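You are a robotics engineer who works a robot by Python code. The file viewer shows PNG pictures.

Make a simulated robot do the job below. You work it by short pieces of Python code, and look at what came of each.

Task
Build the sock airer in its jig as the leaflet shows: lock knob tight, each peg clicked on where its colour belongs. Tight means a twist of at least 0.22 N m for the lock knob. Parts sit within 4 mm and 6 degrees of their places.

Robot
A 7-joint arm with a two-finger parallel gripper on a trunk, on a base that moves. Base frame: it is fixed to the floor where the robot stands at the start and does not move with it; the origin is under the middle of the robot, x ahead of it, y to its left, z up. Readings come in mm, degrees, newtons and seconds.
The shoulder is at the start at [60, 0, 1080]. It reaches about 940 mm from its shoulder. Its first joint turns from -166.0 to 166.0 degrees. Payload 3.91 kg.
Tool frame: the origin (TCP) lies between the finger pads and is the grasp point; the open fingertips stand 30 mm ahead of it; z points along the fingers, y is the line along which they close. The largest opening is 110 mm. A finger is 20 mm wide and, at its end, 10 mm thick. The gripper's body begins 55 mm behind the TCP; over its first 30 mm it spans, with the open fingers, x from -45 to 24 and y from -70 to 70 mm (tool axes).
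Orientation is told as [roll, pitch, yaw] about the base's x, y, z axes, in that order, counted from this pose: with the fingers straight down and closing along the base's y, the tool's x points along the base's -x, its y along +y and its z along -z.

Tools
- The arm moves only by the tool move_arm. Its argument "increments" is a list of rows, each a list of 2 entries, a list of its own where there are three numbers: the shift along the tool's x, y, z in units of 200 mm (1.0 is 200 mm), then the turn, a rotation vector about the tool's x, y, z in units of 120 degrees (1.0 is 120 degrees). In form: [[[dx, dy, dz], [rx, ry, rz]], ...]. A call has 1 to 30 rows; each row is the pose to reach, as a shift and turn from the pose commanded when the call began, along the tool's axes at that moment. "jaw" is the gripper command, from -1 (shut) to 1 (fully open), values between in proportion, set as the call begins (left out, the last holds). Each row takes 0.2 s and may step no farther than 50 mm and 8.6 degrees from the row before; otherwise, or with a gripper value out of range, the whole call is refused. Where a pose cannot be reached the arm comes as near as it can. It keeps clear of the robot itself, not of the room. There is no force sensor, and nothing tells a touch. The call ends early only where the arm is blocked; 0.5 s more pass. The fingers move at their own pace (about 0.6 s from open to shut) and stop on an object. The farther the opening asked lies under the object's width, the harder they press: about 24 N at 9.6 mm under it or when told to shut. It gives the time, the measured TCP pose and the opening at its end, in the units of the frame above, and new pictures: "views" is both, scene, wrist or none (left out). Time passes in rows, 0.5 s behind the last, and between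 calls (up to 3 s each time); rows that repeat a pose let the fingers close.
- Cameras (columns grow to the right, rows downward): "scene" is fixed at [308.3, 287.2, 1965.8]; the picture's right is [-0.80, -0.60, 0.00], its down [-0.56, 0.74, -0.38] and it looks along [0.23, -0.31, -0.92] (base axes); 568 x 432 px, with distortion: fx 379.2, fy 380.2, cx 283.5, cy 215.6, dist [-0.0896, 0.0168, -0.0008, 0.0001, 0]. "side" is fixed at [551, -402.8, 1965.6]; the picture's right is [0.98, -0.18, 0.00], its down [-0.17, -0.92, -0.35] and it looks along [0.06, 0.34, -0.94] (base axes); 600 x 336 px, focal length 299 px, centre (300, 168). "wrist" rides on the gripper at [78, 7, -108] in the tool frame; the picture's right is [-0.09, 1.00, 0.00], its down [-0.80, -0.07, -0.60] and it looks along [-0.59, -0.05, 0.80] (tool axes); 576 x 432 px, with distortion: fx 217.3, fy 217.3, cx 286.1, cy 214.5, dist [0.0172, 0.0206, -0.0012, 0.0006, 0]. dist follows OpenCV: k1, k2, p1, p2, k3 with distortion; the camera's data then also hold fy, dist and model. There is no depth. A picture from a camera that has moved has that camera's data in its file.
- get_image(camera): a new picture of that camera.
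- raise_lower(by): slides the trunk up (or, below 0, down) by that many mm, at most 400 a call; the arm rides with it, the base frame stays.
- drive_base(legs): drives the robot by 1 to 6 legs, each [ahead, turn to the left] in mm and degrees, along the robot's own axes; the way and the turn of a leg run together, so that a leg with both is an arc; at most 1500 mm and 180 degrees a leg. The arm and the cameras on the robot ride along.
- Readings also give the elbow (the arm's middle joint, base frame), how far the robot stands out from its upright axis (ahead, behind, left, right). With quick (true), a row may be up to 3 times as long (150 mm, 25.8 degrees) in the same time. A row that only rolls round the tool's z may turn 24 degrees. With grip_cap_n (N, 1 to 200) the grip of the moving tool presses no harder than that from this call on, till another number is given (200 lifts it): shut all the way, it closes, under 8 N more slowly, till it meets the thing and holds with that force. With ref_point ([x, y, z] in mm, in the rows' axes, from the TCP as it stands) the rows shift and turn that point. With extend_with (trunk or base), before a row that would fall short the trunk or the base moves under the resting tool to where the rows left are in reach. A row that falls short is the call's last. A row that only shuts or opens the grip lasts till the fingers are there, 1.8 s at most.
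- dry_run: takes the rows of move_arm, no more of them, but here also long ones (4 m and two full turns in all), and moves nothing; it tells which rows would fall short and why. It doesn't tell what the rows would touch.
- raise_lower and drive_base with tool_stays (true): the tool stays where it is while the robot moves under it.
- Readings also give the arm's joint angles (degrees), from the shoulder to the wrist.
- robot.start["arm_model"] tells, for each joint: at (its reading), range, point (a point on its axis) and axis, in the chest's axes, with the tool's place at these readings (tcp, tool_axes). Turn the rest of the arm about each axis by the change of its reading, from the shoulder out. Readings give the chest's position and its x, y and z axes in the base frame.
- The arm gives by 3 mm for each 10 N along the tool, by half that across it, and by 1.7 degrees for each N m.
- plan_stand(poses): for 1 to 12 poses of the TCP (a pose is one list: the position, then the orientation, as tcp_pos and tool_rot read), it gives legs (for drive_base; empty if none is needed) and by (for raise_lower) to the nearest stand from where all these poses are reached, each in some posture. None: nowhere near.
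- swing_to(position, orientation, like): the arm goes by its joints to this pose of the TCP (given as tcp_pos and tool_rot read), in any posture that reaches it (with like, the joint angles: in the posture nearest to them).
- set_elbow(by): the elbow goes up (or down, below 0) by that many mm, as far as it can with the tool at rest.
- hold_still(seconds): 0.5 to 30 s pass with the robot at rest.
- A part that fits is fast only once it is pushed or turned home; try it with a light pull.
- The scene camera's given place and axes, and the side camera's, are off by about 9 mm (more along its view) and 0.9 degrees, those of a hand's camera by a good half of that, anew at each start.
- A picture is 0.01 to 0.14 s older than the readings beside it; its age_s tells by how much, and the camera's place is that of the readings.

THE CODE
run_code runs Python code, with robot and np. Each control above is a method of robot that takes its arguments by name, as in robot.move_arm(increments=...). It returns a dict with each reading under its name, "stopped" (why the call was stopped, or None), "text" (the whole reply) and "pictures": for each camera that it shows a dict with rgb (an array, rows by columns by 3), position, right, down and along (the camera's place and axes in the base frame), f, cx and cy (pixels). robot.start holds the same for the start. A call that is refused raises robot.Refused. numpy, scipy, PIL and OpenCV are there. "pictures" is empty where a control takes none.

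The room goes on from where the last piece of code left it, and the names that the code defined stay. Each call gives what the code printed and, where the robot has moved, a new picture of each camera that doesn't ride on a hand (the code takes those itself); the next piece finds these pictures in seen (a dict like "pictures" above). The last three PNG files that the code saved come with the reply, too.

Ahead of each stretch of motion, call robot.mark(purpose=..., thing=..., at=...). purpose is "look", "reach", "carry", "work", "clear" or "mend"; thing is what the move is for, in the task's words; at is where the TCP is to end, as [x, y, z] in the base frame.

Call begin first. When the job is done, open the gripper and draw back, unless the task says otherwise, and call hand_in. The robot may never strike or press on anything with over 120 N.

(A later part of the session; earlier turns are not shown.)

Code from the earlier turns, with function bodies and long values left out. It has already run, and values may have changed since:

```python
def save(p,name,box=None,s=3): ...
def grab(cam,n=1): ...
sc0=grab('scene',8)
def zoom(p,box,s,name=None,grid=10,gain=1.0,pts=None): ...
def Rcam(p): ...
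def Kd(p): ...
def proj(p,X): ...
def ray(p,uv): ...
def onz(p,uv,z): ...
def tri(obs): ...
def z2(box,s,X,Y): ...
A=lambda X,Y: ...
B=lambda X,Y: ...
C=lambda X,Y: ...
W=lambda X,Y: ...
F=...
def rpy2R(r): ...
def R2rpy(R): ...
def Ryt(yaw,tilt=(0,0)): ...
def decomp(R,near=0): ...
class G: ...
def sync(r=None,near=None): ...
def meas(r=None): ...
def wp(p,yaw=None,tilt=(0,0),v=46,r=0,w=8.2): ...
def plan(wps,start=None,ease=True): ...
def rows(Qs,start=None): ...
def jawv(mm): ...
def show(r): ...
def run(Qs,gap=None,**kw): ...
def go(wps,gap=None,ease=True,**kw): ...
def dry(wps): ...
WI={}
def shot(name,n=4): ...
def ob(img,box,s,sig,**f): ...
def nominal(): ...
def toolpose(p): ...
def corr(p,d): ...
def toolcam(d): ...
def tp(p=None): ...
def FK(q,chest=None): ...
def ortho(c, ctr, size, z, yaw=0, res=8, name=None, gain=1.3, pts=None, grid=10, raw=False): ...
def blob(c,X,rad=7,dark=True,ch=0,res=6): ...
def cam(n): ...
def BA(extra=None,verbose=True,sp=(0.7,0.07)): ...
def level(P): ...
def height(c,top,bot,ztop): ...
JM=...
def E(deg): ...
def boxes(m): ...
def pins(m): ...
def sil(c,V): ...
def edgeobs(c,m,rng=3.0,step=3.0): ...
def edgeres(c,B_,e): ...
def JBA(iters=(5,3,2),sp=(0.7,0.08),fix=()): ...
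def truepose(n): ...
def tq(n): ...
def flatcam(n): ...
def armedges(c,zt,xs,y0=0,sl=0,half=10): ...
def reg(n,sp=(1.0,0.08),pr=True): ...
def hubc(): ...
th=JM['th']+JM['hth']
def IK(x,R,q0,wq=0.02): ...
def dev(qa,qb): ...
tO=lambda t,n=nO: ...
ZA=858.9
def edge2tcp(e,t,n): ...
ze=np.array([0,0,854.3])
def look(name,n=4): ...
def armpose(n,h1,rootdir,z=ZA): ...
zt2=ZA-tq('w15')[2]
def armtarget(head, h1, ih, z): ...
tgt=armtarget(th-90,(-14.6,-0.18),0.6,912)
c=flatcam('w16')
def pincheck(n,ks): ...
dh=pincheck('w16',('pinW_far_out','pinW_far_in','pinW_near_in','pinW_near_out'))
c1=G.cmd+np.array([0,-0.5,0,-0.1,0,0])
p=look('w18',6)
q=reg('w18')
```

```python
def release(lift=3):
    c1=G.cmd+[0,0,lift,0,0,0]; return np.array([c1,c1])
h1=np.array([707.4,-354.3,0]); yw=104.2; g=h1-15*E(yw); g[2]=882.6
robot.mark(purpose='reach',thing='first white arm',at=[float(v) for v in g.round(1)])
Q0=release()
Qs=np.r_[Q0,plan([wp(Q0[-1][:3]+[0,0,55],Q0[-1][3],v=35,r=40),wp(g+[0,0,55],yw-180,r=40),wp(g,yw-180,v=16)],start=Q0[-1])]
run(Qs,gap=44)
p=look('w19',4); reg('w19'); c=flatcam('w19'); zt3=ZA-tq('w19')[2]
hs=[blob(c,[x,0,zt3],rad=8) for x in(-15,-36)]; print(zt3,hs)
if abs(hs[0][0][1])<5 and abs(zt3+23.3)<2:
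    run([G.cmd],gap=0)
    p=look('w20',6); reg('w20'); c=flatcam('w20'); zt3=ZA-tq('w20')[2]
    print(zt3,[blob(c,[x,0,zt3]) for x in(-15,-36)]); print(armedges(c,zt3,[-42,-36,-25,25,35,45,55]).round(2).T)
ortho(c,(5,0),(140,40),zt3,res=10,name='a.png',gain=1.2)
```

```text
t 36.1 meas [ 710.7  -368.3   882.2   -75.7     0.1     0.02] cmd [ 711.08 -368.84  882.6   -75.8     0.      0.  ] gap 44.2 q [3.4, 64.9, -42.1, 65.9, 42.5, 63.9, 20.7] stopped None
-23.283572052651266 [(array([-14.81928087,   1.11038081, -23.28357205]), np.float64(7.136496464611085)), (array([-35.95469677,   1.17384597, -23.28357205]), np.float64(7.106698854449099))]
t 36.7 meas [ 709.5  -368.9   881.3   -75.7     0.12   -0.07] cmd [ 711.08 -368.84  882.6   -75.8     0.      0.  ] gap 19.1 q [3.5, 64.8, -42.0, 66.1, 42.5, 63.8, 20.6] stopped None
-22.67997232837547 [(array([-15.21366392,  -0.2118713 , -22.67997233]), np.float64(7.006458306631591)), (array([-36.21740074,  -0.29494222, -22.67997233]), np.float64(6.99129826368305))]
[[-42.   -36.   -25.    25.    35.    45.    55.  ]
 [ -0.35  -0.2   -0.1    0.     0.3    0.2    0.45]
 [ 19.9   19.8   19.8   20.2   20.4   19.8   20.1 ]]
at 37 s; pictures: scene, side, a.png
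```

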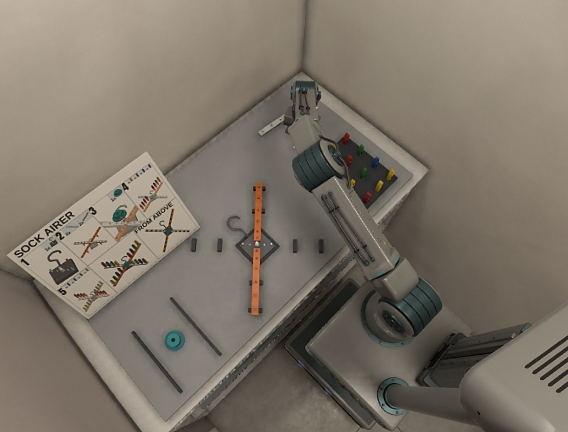

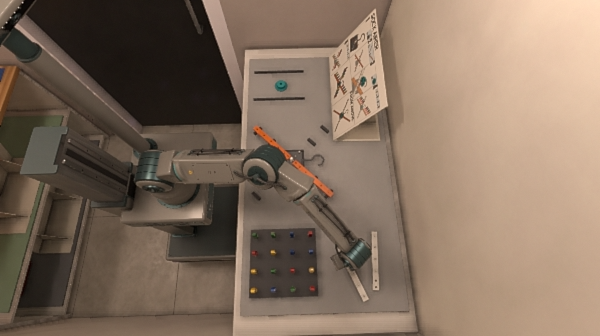

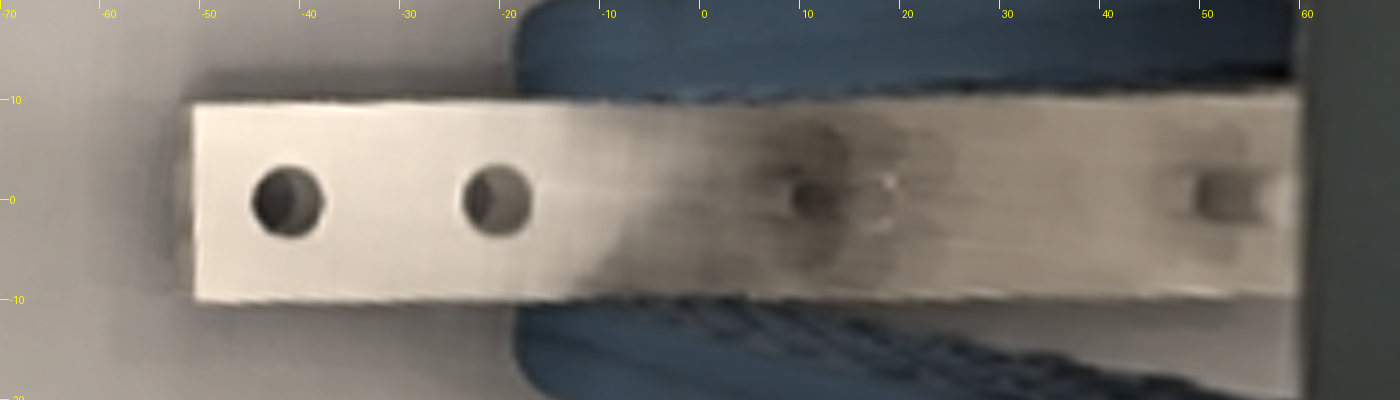

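```python
JM['hx']+=-0.5; JM['hy']+=0.7
tgt=armtarget(th-180,(-15.1,-0.2),0.4,912); print(tgt)
robot.mark(purpose='carry',thing='first white arm onto the hub pins',at=[float(v) for v in (*tgt[:2].round(1),893.6)])
w=[wp(G.cmd[:3]+[0,10,85],G.cmd[3],v=35,r=45),wp(tgt[:3]+[12,-25,48],tgt[3]+3,r=45),wp(tgt[:3]+[0,0,14],tgt[3],v=25,r=8),wp(tgt[:3],tgt[3],v=12)]
dry(w); go(w)
p=look('w21',8); q=reg('w21'); print('err',(q-tgt).round(2))
dh=pincheck('w21',('pinW_far_out','pinW_far_in'))
c=flatcam('w21'); print(armedges(c,zt3,[-42,-36,-25,25,35,45,55]).round(2).T)
ortho(c,(5,0),(140,40),zt3,res=10,name='b.png',gain=1.2); save(p,'a.png',None,2.5)
```

```text
[ 540.92838349   -6.92988673  912.         -144.24856439    0.            0.        ]
14 rows
every row is in reach
t 40.0 meas [ 540.9   -6.4  912.2 -144.4   -0.2    0.1] cmd [ 540.93   -6.93  912.   -144.25    0.      0.  ] gap 19.1 q [-60.5, 41.9, -61.9, 128.9, 56.9, 44.5, 94.4] stopped None
reg w21 131 rms 0.13 d [ 1.9  -0.91  0.05 -0.03 -0.   -0.02] pose [ 542.44   -7.04  912.01 -144.36   -0.12   -0.01] -cmd [ 1.51 -0.11  0.01 -0.11 -0.12 -0.01]
err [ 1.51 -0.11  0.01 -0.11 -0.12 -0.01]
pinW_far_out [-7.53 -7.36  0.  ] 3.9
pinW_far_in [0.17 0.18 0.  ] 5.4
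[[-42.   -36.   -25.    25.    35.    45.    55.  ]
 [ -0.3   -0.15   0.     0.15   0.3    0.2    0.5 ]
 [ 20.    19.9   20.    19.9   20.2   20.2   20.2 ]]
at 40 s; pictures: scene, side, b.png, a.png
```

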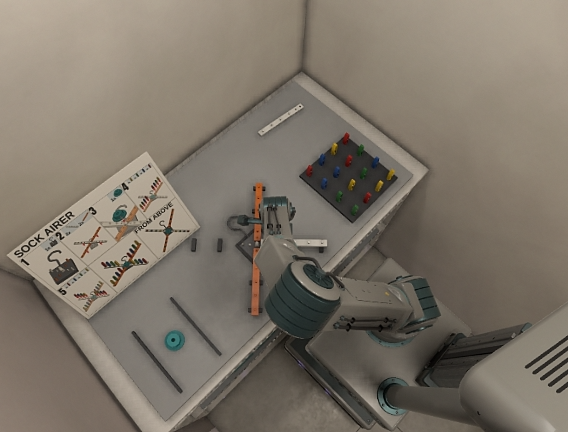

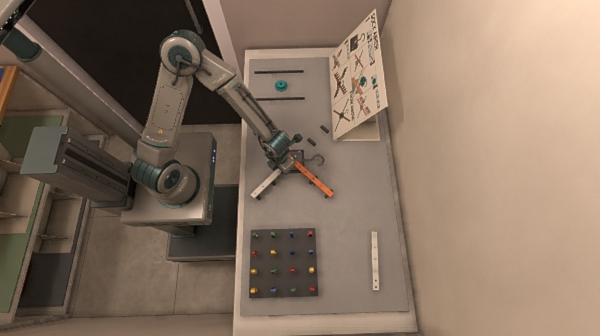

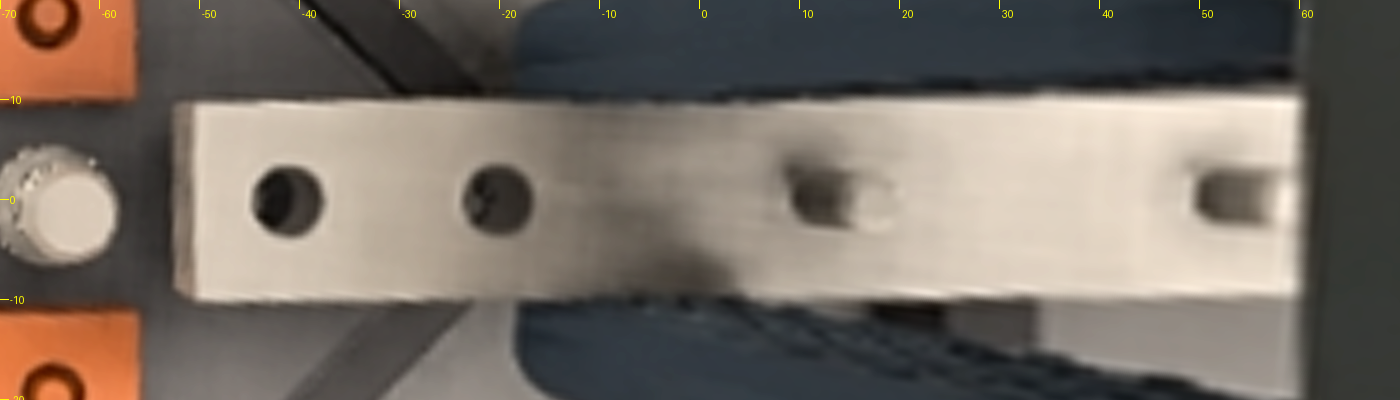

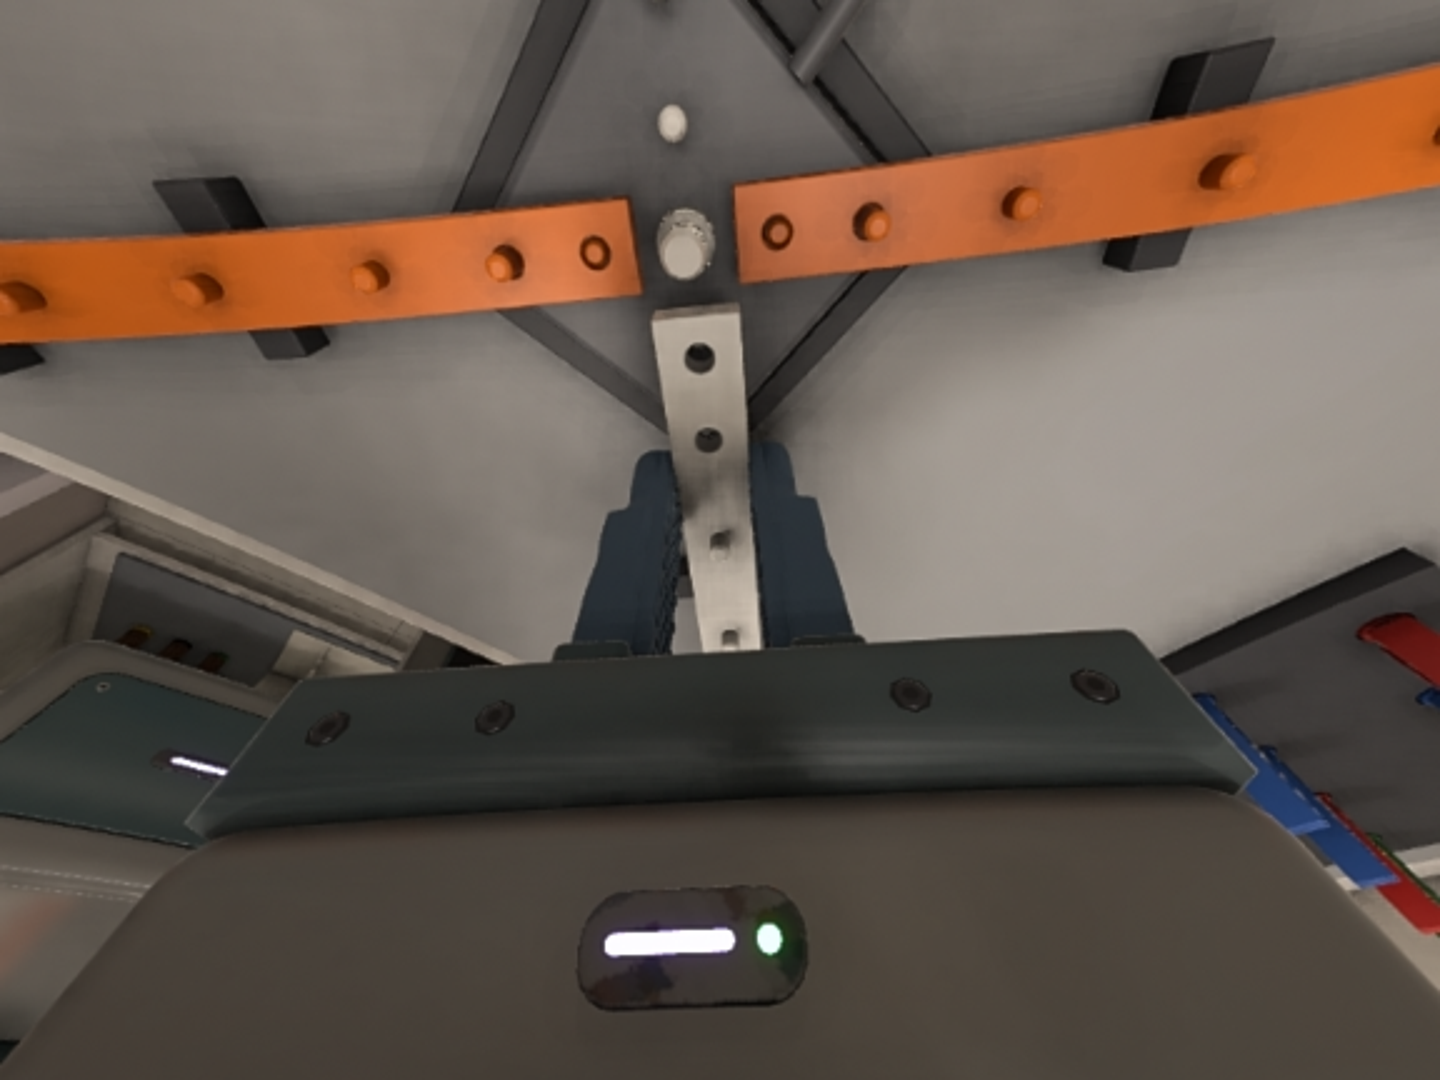

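```python
def seatarm(tgt,q,n1,n2,name,zseat):
    c1=G.cmd+(tgt-q)*[1,1,0,1,0,0]; dz0=q[2]-G.cmd[2]
    run([c1+[0,0,-d,0,0,0] for d in(1,2.2,4.5,7)])
    p=look(n1,6); q=reg(n1); e=q-tgt; print('err',e.round(2))
    if q[2]-G.cmd[2]-dz0>1.3: print('BLOCKED?'); return False
    robot.mark(purpose='work',thing='press the %s home on its pins'%name,at=[float(v) for v in(*tgt[:2].round(1),zseat)])
    c1=G.cmd-0.6*e*[1,1,0,1,0,0]; D=q[2]-zseat+2.3
    run([c1+[0,0,-d,0,0,0] for d in(3,7,11,D)])
    p=look(n2,6); q=reg(n2); print('err',(q-tgt).round(2),'above seat',(q[2]-zseat).round(2)); return True
tgt[:2]+=[0.17,0.18]
ok=seatarm(tgt,q,'w22','w23','first white arm',893.8)
n='w23' if ok else 'w22'
ortho(cam(n),hubc()+40*E(th-180),(170,100),870.5,yaw=th-180,res=8,name='a.png',gain=1.3,pts=[hubc()+r*E(th-180) for r in(0,22,43,75,115)])
```

```text
t 41.2 meas [ 540.3   -6.7  904.3 -144.3   -0.2    0.1] cmd [ 539.59   -6.64  905.   -144.14    0.      0.  ] gap 19.1 q [-59.8, 42.4, -60.6, 129.2, 58.1, 43.6, 93.4] stopped None
reg w22 123 rms 0.15 d [ 1.22 -0.39 -0.4  -0.06  0.01  0.07] pose [ 540.98   -6.53  904.73 -144.33   -0.11   -0.05] -cmd [ 1.39  0.11 -0.27 -0.19 -0.11 -0.05]
err [-0.12  0.22 -7.27 -0.08 -0.11 -0.05]
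t 42.2 meas [ 538.3   -6.3  893.9 -144.4   -0.2    0.1] cmd [ 539.66   -6.77  891.77 -144.09    0.      0.  ] gap 19.1 q [-58.4, 43.3, -58.8, 129.3, 59.9, 42.5, 92.0] stopped None
reg w23 127 rms 0.15 d [ 2.29 -0.62 -0.6  -0.06  0.01 -0.02] pose [ 540.73   -7.46  894.23 -144.37   -0.15   -0.09] -cmd [ 1.07 -0.69  2.46 -0.28 -0.15 -0.09]
err [ -0.37  -0.71 -17.77  -0.12  -0.15  -0.09] above seat 0.43
at 42 s; pictures: scene, side, a.png
```

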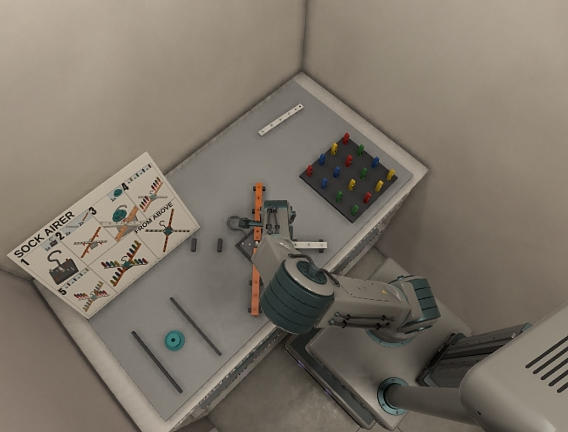

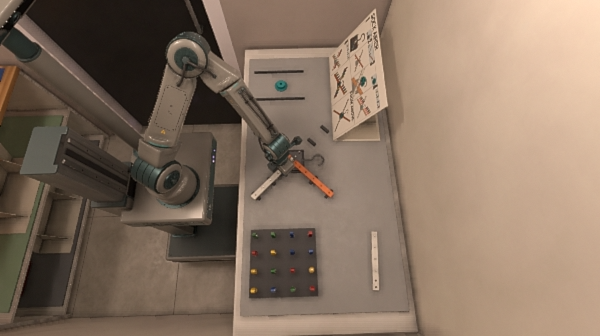

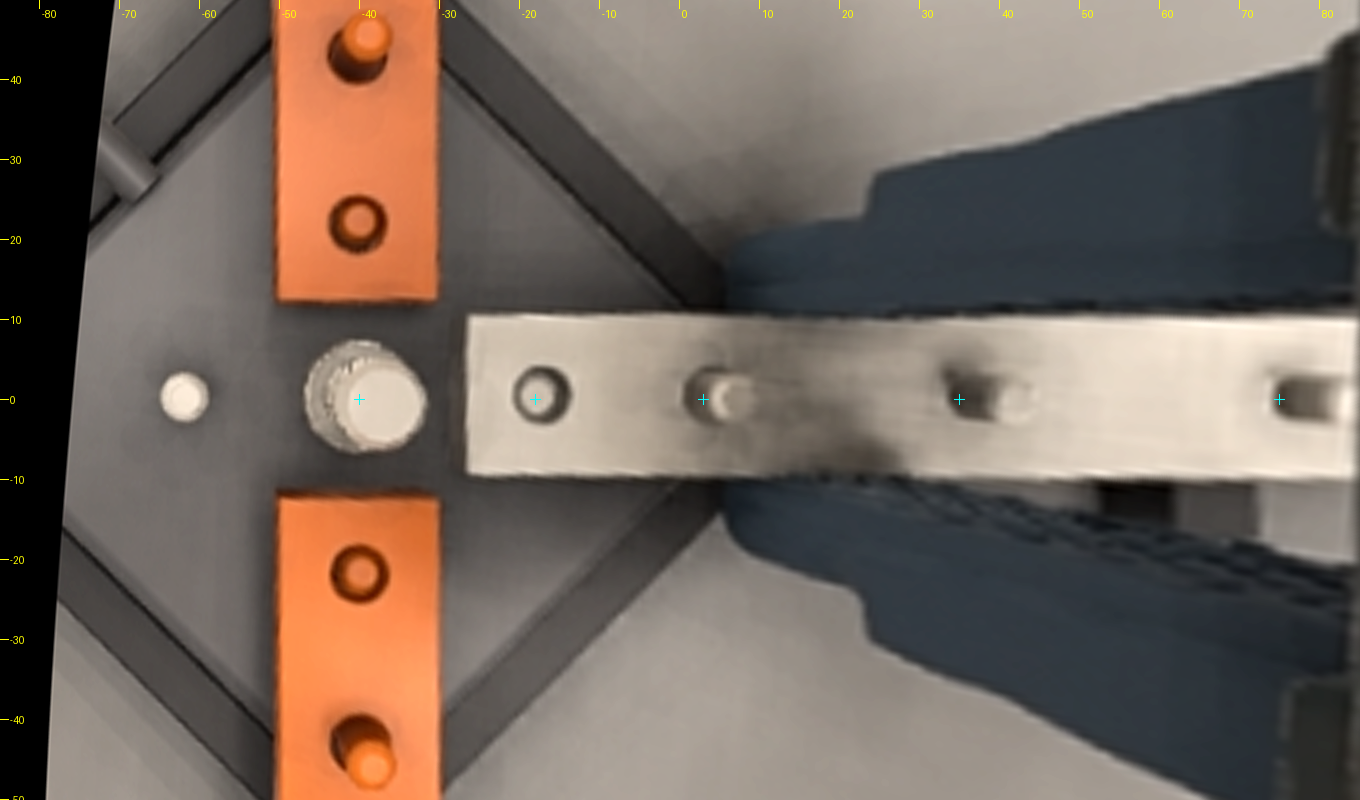

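```python
nW=E(-13.5); cW=np.array([812.1,-397.3,0])
e0=cW+16*nW+ze; e1=cW+(10-90)*nW+ze
gW=cW-90*nW+52*E(-103.5); gW[2]=912
Q0=release()
Q1=plan([wp(Q0[-1][:3]+[0,0,70],Q0[-1][3]+3,v=35,r=45),wp(edge2tcp(e0+[-25,25,75],22,nW),-20,tO(22,nW),r=30),wp(edge2tcp(e0+[0,0,30],24,nW),-13.5,tO(24,nW),v=30,r=14),wp(edge2tcp(e0,24,nW),-13.5,tO(24,nW),v=16)],start=Q0[-1])
Q2=plan([wp(edge2tcp(e1,6,nW),-13.5,tO(6,nW),v=20)],start=Q1[-1])
Q3=plan([wp(edge2tcp(e1+3*nW+[0,0,28],4,nW),-8,tO(4,nW),v=25,r=10),wp(gW,76.5)],start=Q2[-1])
Qa=np.r_[Q0,Q1,Q2,Q3]; print(len(Q1),len(Q2),len(Q3)); print(robot.dry_run(increments=rows(Qa[np.linspace(0,len(Qa)-1,30).round().astype(int)]))['text'])
print(Q1.round(0))
robot.mark(purpose='reach',thing='second white arm',at=[float(v) for v in Q1[-1][:3].round(0)])
run(np.r_[Q0,Q1],gap=44)
p=look('w24',4); print(tq('w24').round(1)); zoom(p,(150,100,430,270),5,'a.png')
```

```text
21 6 13
every row is in reach
[[ 540.   -7.  912. -143.    0.    0.]
 [ 543.  -12.  947. -140.   -0.   -0.]
 [ 559.  -34.  964. -132.   -0.   -2.]
 [ 576.  -58.  964. -124.   -1.   -3.]
 [ 593.  -82.  964. -116.   -1.   -4.]
 [ 610. -106.  964. -108.   -1.   -6.]
 [ 627. -131.  963. -100.   -2.   -7.]
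 [ 645. -155.  963.  -92.   -2.   -9.]
 [ 662. -179.  963.  -84.   -2.  -10.]
 [ 679. -203.  963.  -77.   -3.  -11.]
 [ 696. -228.  962.  -69.   -3.  -13.]
 [ 713. -252.  962.  -61.   -3.  -14.]
 [ 730. -276.  962.  -53.   -4.  -16.]
 [ 748. -300.  962.  -45.   -4.  -17.]
 [ 765. -325.  961.  -37.   -4.  -18.]
 [ 782. -349.  961.  -29.   -5.  -20.]
 [ 800. -374.  955.  -21.   -5.  -21.]
 [ 816. -391.  933.  -16.   -5.  -23.]
 [ 824. -400.  910.  -14.   -6.  -23.]
 [ 825. -400.  894.  -14.   -6.  -23.]
 [ 825. -400.  886.  -14.   -6.  -23.]]
t 47.2 meas [ 825.6  -399.4   884.9   -13.84   -5.95  -23.36] cmd [ 824.68 -400.32  885.77  -13.5    -5.6   -23.34] gap 44.0 q [12.9, 67.7, -24.6, 52.3, 41.8, 44.2, -39.1] stopped None
[ 825.1 -399.8  885.2  -13.8   -5.8  -23.3]
at 47 s; pictures: scene, side, a.png
```

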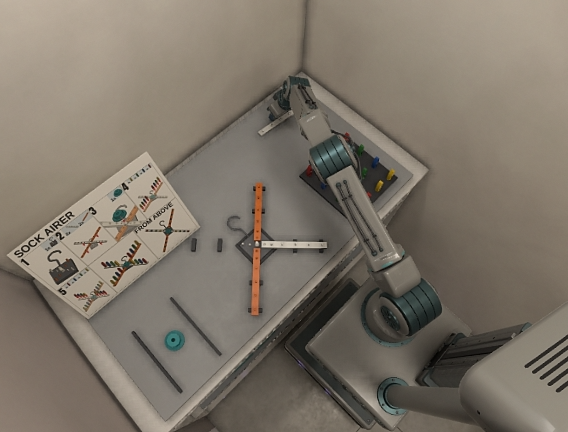

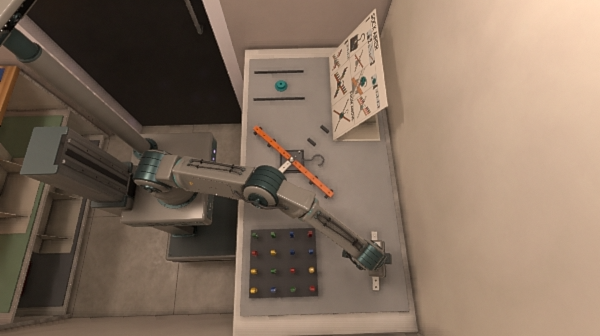

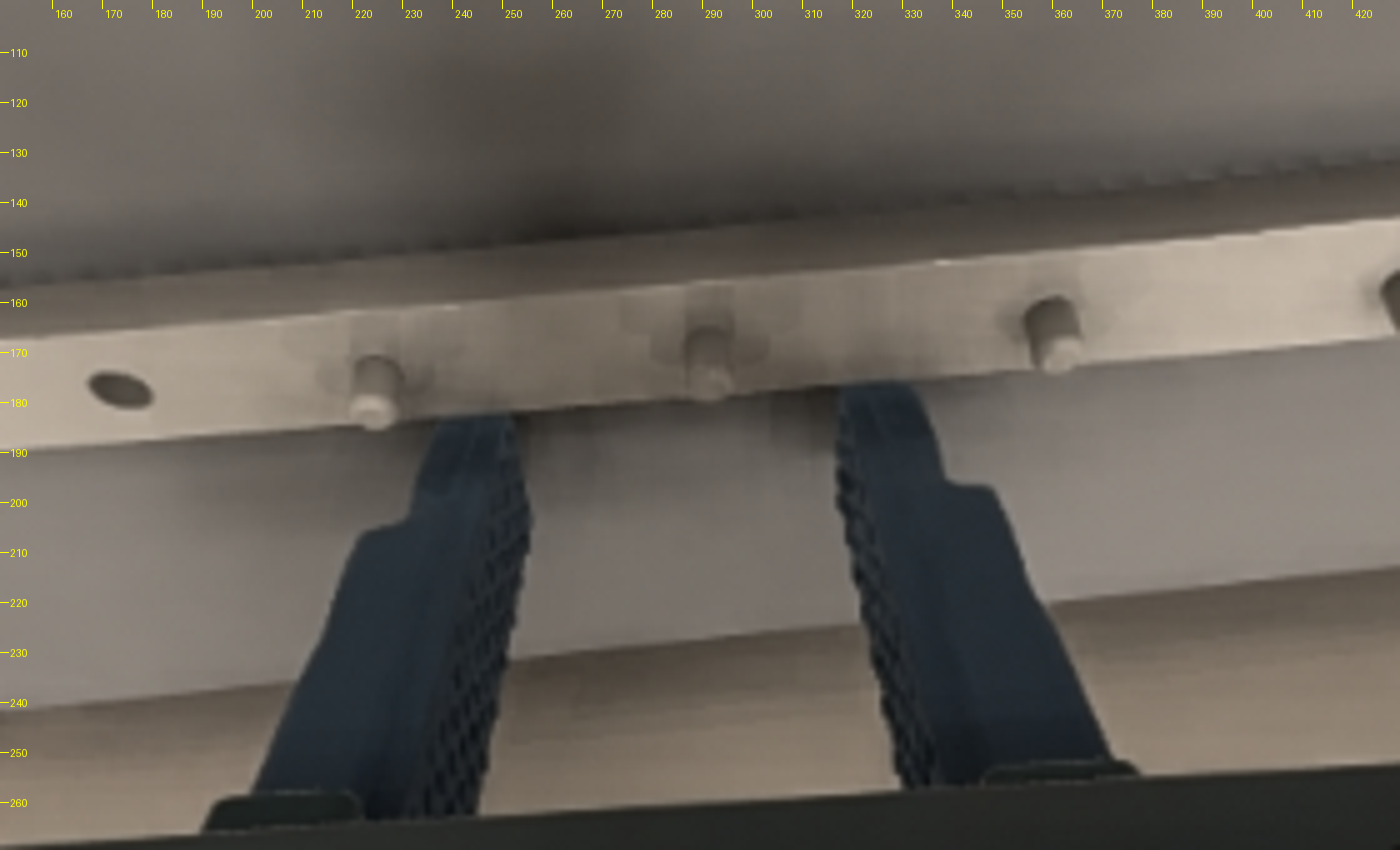

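```python
robot.mark(purpose='work',thing='draw the second white arm into reach',at=[float(v) for v in Q2[-1][:3].round(0)])
run(np.r_[Q2,Q3])
p=look('w25',6); print(tq('w25').round(1)); save(p,'a.png',None,2)
ortho(cam('w25'),gW,(190,70),ZA,yaw=-103.5,res=7,name='b.png')
print(armpose('w25',gW+15*E(-103.5),-103.5))
```

```text
t 51.5 meas [ 712.8  -426.3   911.9    76.6    -0.17    0.14] cmd [ 712.45 -426.85  912.     76.5     0.      0.  ] gap 44.0 q [21.2, 63.0, -15.8, 51.9, 15.3, 66.7, -120.0] stopped None
[ 713.6 -426.2  912.    76.6   -0.1    0.1]
(array([ 709.86739341, -442.00220657,  858.9       ]), array([ 705.73019311, -462.8191372 ,  858.9       ]), np.float64(-101.24061483076454))
at 51 s; pictures: scene, side, a.png, b.png
```

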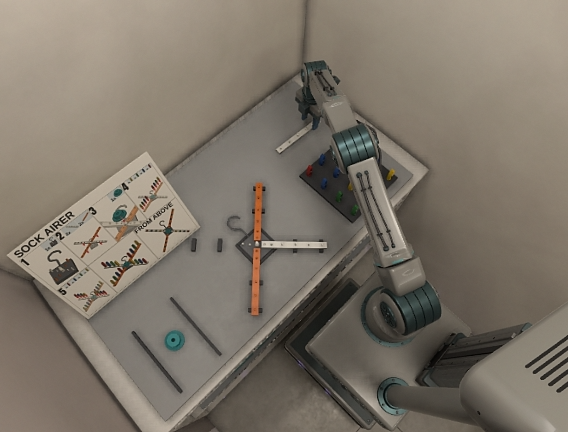

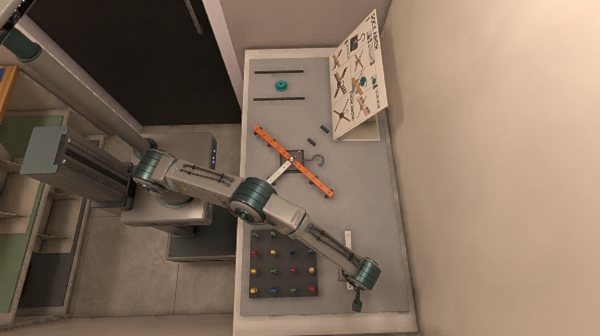

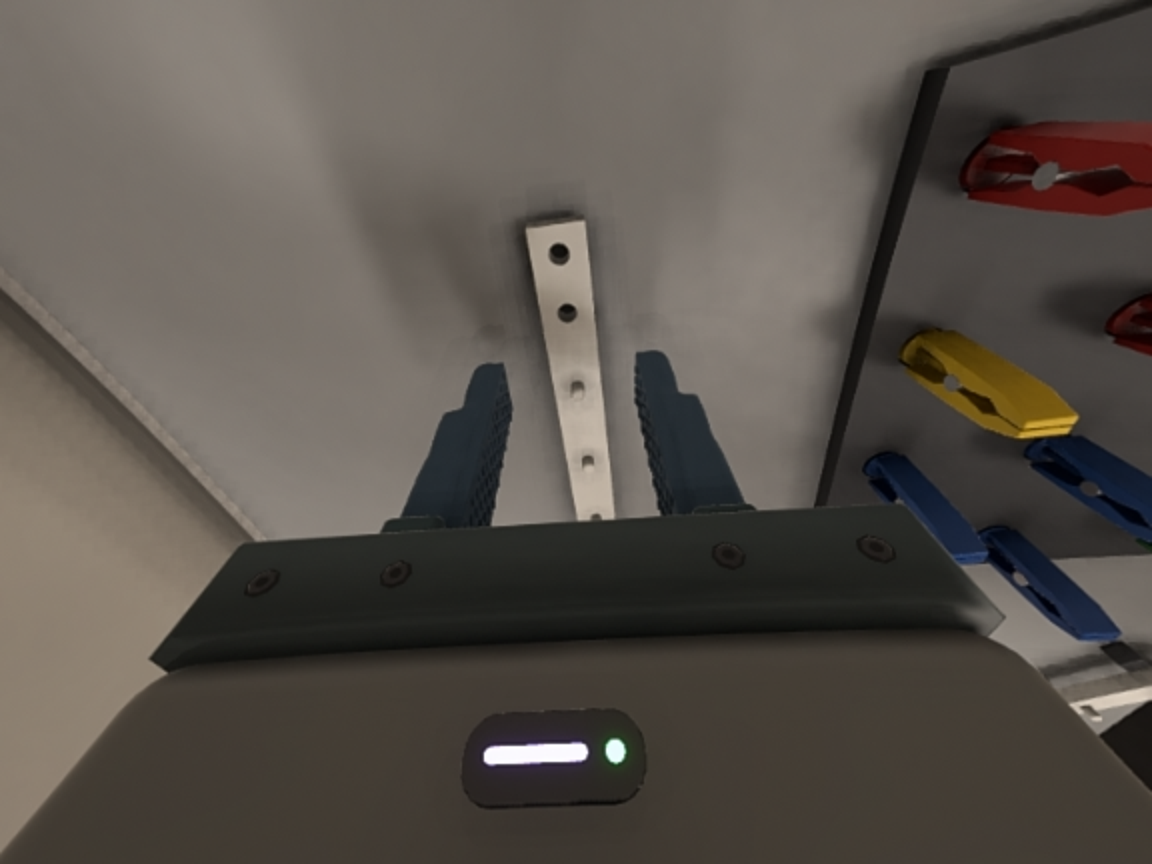

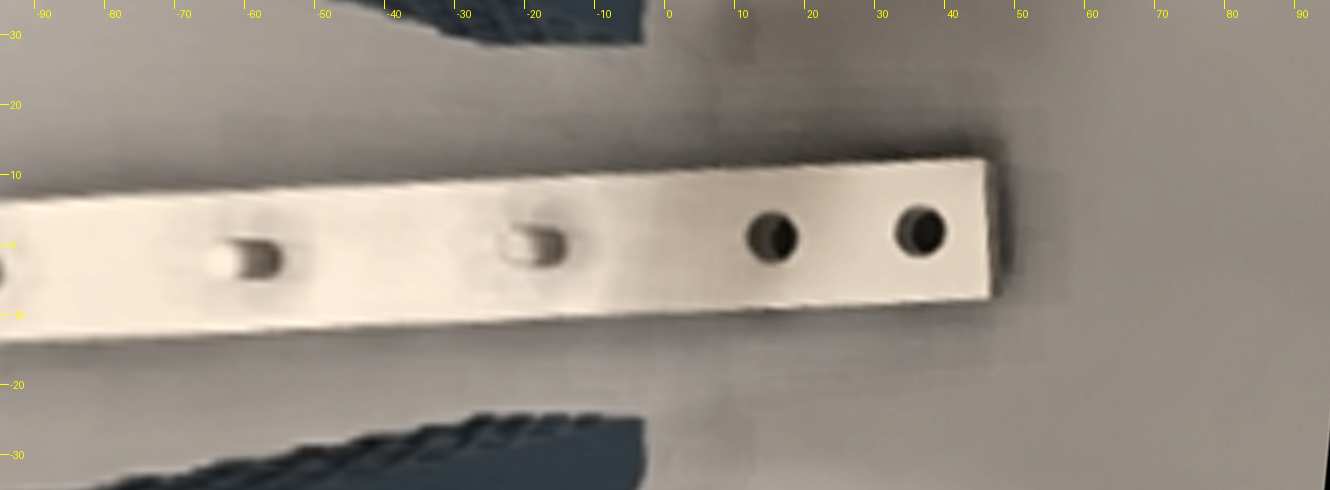

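```python
a,b,yw=armpose('w25',gW+15*E(-103.5),-103.5); yw=-101.1; g=a-15*E(yw); g[2]=882.6
robot.mark(purpose='reach',thing='second white arm',at=[float(v) for v in g.round(1)])
off=tq('w25')-G.cmd
go([wp(g-0.5*off[:3],yw+180,v=18)])
run([G.cmd],gap=0)
p=look('w26',6); c=flatcam('w26'); zt4=ZA-tq('w26')[2]
hs=[blob(c,[x,0,zt4]) for x in(-15,-36)]; print(zt4,hs); ae=armedges(c,zt4,[-42,-36,-25,25,35,45,55]); print(ae.round(2).T)
ih=np.degrees(np.polyfit(ae[:,0],ae[:,1],1)[0]); print(ih)
assert 18<G.last['finger_gap']<20.5 and abs(ih)<1.5
tgt=armtarget(th,hs[0][0],ih,912); print(tgt)
robot.mark(purpose='carry',thing='second white arm onto the hub pins',at=[float(v) for v in (*tgt[:2].round(1),893.6)])
w=[wp(G.cmd[:3]+[0,10,72],G.cmd[3],v=35,r=45),wp(tgt[:3]+[3,-25,40],tgt[3]+2,r=45),wp(tgt[:3]+[0,0,14],tgt[3],v=25,r=8),wp(tgt[:3],tgt[3],v=12)]
dry(w); go(w)
p=look('w27',8); q=reg('w27'); print('err',(q-tgt).round(2))
c=flatcam('w27'); print(armedges(c,zt4,[-42,-36,-25,25,35,45,55]).round(2).T)
ortho(cam('w27'),hubc()+30*E(th),(150,100),870.5,yaw=th,res=9,name='b.png',gain=1.3,pts=[hubc()+r*E(th+a) for r in(22,) for a in(90,180,270)]); save(p,'a.png',None,2)
```

```text
t 52.9 meas [ 712.1  -428.2   883.     78.8    -0.31   -0.04] cmd [ 712.2  -427.6   882.58   78.9     0.      0.  ] gap 43.9 q [21.8, 65.3, -14.8, 52.0, 14.8, 64.1, -122.1] stopped None
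t 53.5 meas [ 711.2  -426.5   882.2    78.9    -0.08    0.12] cmd [ 712.2  -427.6   882.58   78.9     0.      0.  ] gap 19.1 q [21.7, 65.2, -14.7, 52.1, 14.8, 64.1, -122.1] stopped None
-23.49236197352991 [(array([-14.97624751,  -0.09312904, -23.49236197]), np.float64(7.151348710571713)), (array([-36.34439722,  -0.14938121, -23.49236197]), np.float64(6.988768392688808))]
[[-42.   -36.   -25.    25.    35.    45.    55.  ]
 [ -0.3   -0.2   -0.1    0.     0.3    0.2    0.45]
 [ 20.2   20.    20.    20.4   20.4   20.2   20.3 ]]
0.360615815781885
[634.68206688  61.68120757 912.          35.7908198    0.           0.        ]
16 rows
every row is in reach
t 57.9 meas [636.    61.5  911.8   35.7    0.21   0.4 ] cmd [634.68  61.68 912.    35.79   0.     0.  ] gap 19.1 q [-35.9, 36.0, -23.1, 109.2, 21.6, 39.4, -44.7] stopped None
reg w27 90 rms 0.13 d [-0.9  -0.41 -0.77 -0.03 -0.08 -0.01] pose [635.44  60.38 912.38  35.86   0.21   0.35] -cmd [ 0.76 -1.3   0.38  0.07  0.21  0.35]
err [ 0.76 -1.3   0.38  0.07  0.21  0.35]
[[-42.   -36.   -25.    25.    35.    45.    55.  ]
 [ -0.2   -0.15  -0.05  -0.05   0.25   0.2    0.7 ]
 [ 20.2   20.1   20.3   20.5   20.3   20.6   20.8 ]]
at 58 s; pictures: scene, side, b.png, a.png
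```

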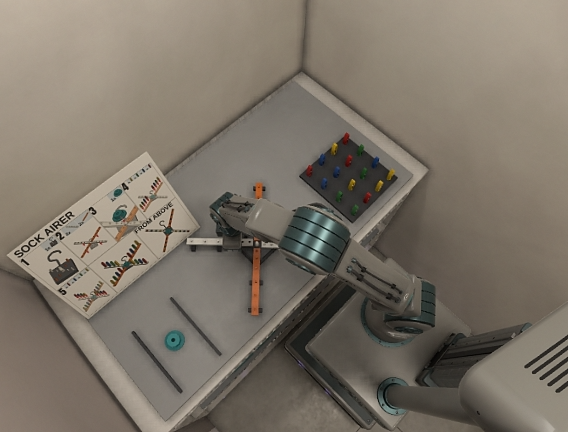

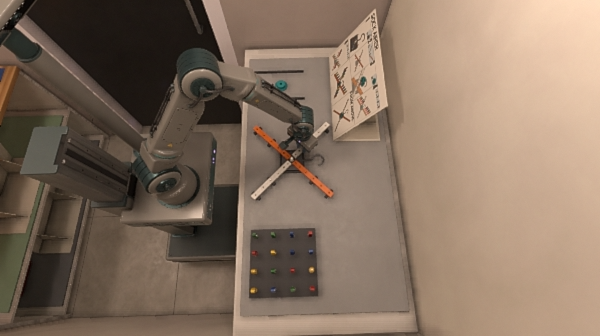

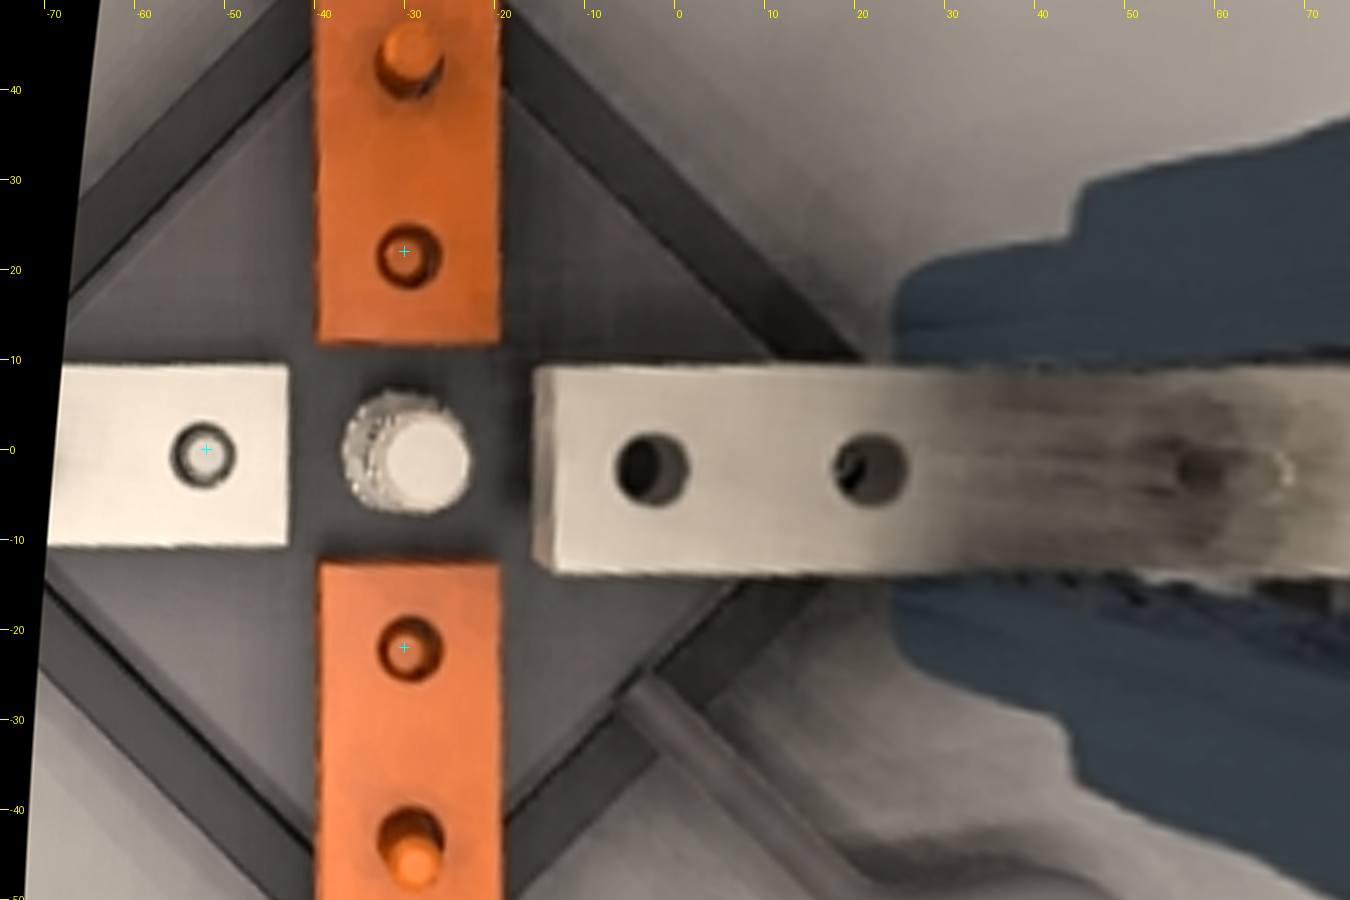

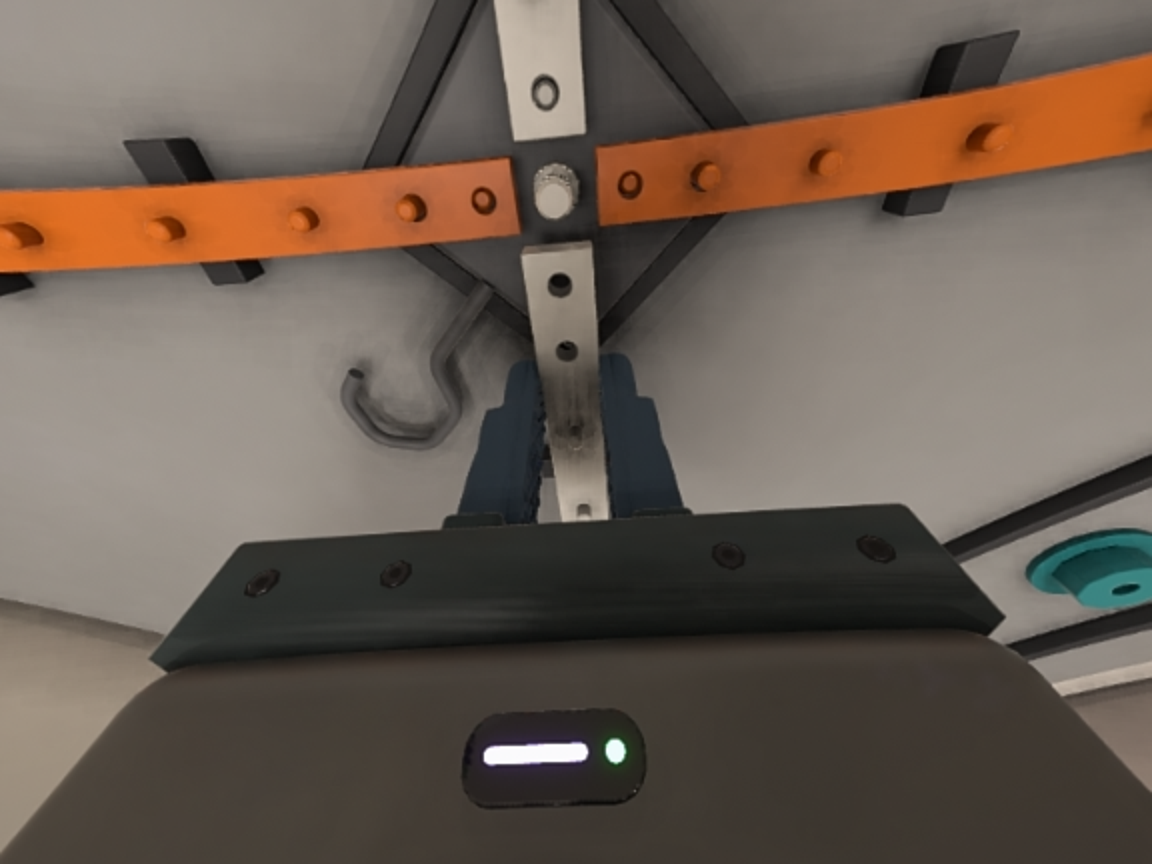

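```python
JM['hx']+=0.33; JM['hy']+=-0.45
tgt[:2]+=np.array([0.33,-0.45])+0.3*E(th)[:2]
ok=seatarm(tgt,q,'w28','w29','second white arm',893.6)
n='w29' if ok else 'w28'
ortho(cam(n),hubc()+40*E(th),(170,100),870.5,yaw=th,res=8,name='a.png',gain=1.3,pts=[hubc()+r*E(th) for r in(0,22,43,75,115)])
zoom(WI['w27'],(490,240,576,330),12,'b.png',gain=1.5)
zoom(sc0,(155,320,195,360),20,'c.png',gain=1.5)
```

```text
t 59.1 meas [634.8   63.4  905.1   35.7    0.21   0.4 ] cmd [634.49  62.71 905.    35.72   0.     0.  ] gap 19.1 q [-35.6, 36.7, -22.6, 109.4, 21.9, 38.5, -44.9] stopped None
reg w28 91 rms 0.13 d [-1.81 -0.35 -0.2  -0.04 -0.18  0.03] pose [635.06  61.47 905.03  35.84   0.2    0.39] -cmd [ 0.57 -1.24  0.03  0.12  0.2   0.39]
err [-0.19  0.06 -6.97  0.05  0.2   0.39]
t 60.3 meas [636.1   64.   893.1   35.8    0.08   0.06] cmd [634.61  62.67 891.27  35.69   0.     0.  ] gap 19.1 q [-36.4, 38.2, -23.5, 109.5, 24.2, 37.3, -46.6] stopped None
reg w29 99 rms 0.12 d [-1.46 -0.68 -0.9  -0.07 -0.09 -0.03] pose [635.5   62.   893.9   35.84   0.17   0.2 ] -cmd [ 0.89 -0.67  2.63  0.15  0.17  0.2 ]
err [  0.25   0.6  -18.1    0.05   0.17   0.2 ] above seat 0.3
at 60 s; pictures: scene, side, a.png, b.png, c.png
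```

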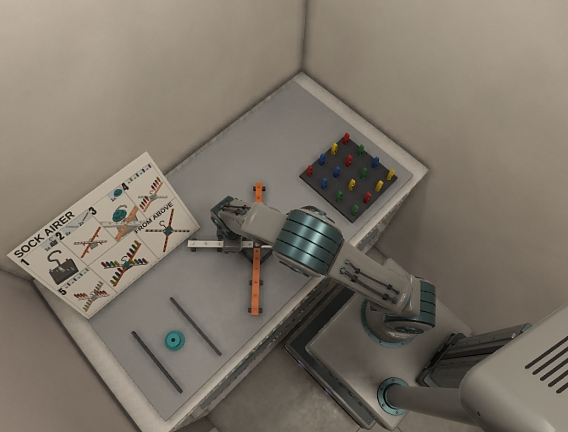

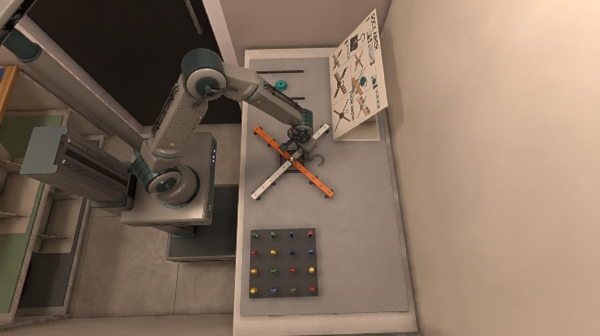

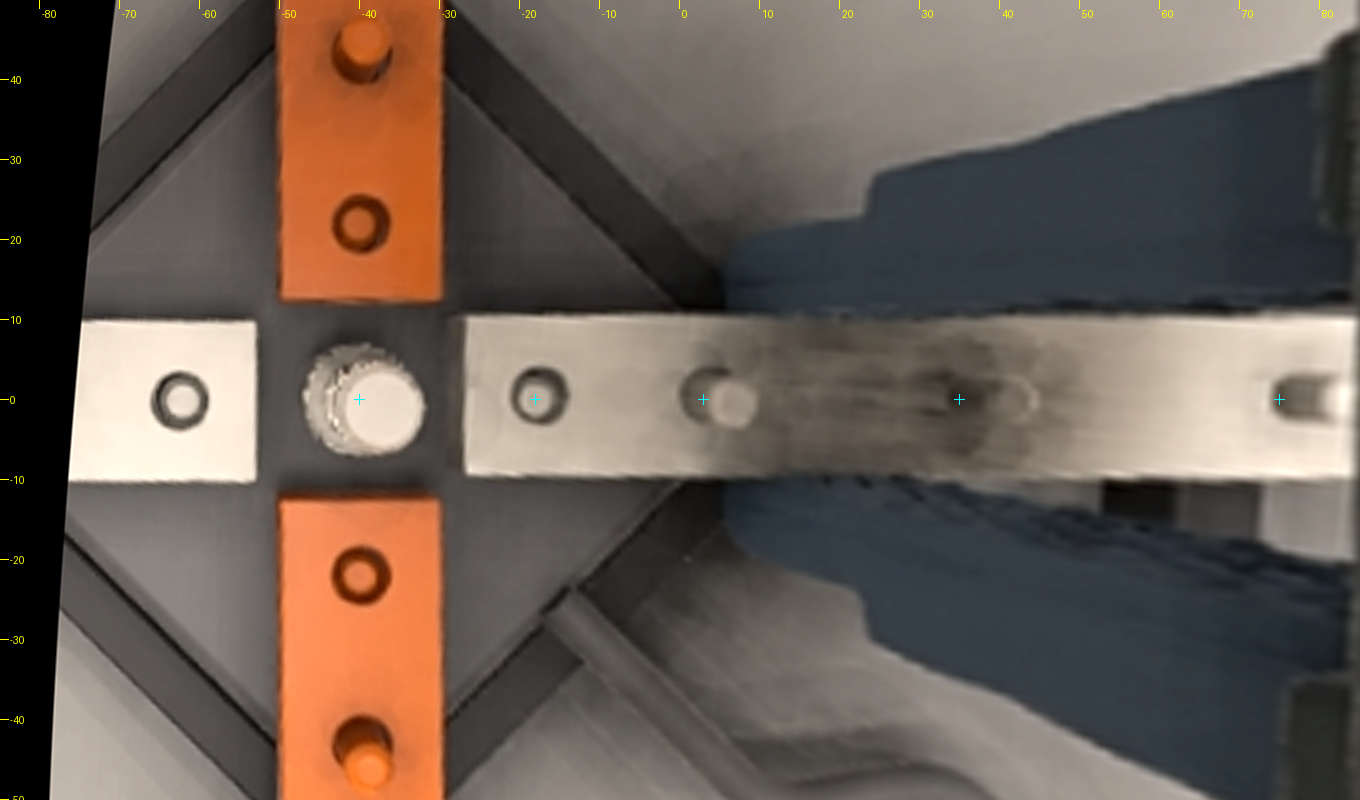

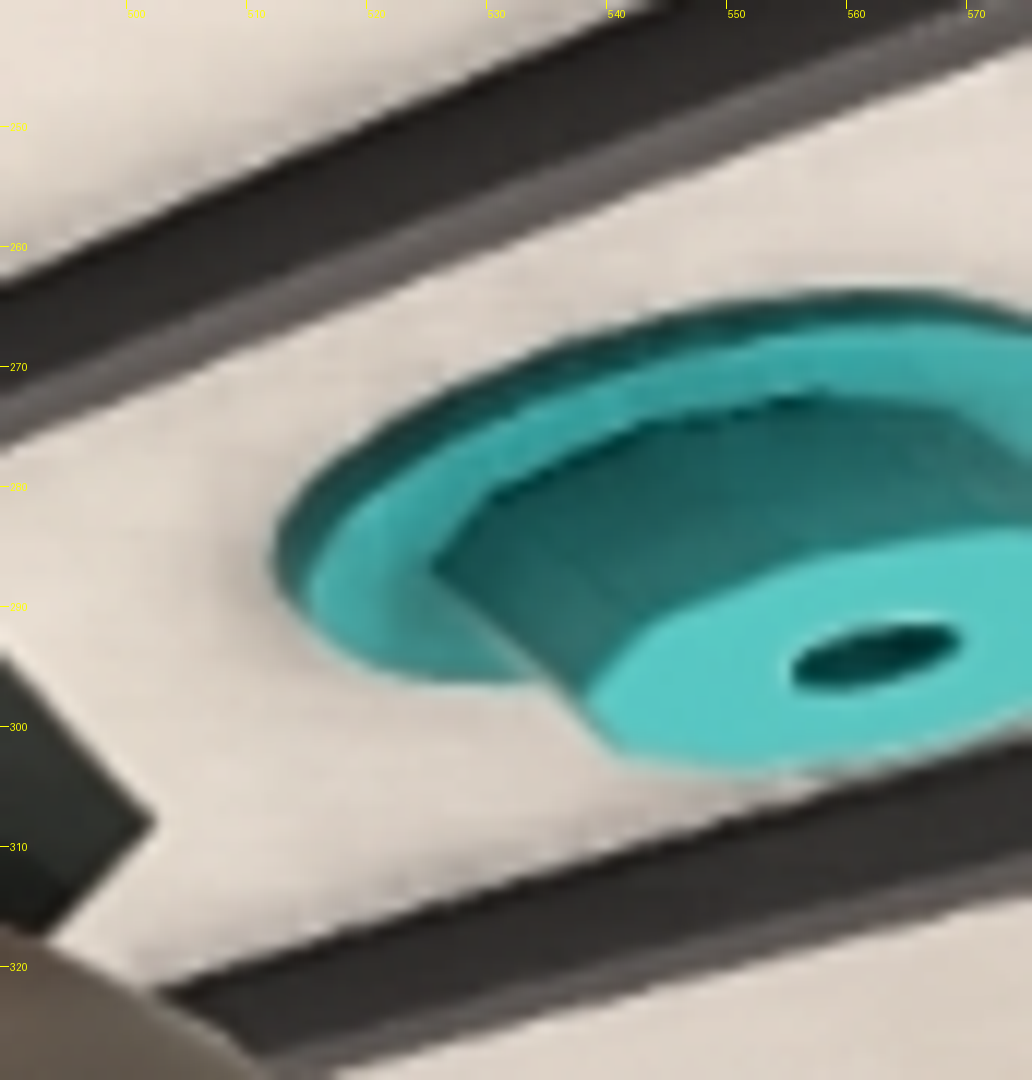

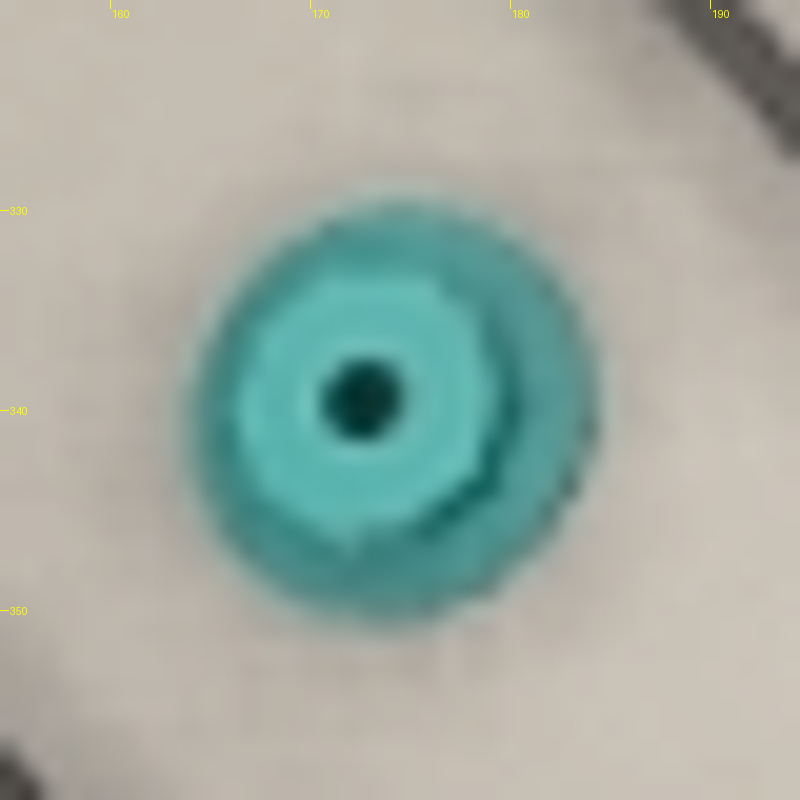

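```python
print(tri([(cam('w27'),np.array([562.3,294.0])),(cam('sc0'),np.array([172.6,339.4]))]),tri([(cam('w27'),np.array([562.3,294.0])),(cam('sd0'),F['knob'][1])]))
robot.mark(purpose='reach',thing='lock knob',at=[603,390,888])
Q0=release()
Q1=plan([wp(Q0[-1][:3]+[0,0,55],Q0[-1][3]+2,v=35,r=40),wp([622,215,975],100)],start=Q0[-1])
run(np.r_[Q0,Q1],gap=46)
p=look('w30',12); reg('w30'); save(p,'a.png',None,2.5)
zoom(p,(0,100,170,330),6,'b.png',gain=1.2,grid=0)
```

```text
(array([603.13329541, 389.91243315, 868.02389846]), [array([-0.5,  0.4]), array([0.2, 0.1])]) (array([603.37688529, 389.68687736, 867.91265827]), [array([-1. ,  0.3]), array([-0.2,  0. ])])
t 63.2 meas [622.7  214.4  974.6  100.1   -0.13   0.18] cmd [622. 215. 975. 100.   0.   0.] gap 45.9 q [-42.5, 31.9, -9.8, 100.0, 6.7, 48.9, -79.0] stopped None
reg w30 30 rms 0.22 d [ 0.1  -1.33 -1.27 -0.02 -0.03  0.02] pose [622.94 212.66 975.04 100.1   -0.24   0.25] -cmd [ 0.94 -2.34  0.04  0.1  -0.24  0.25]
at 63 s; pictures: scene, side, a.png, b.png
```

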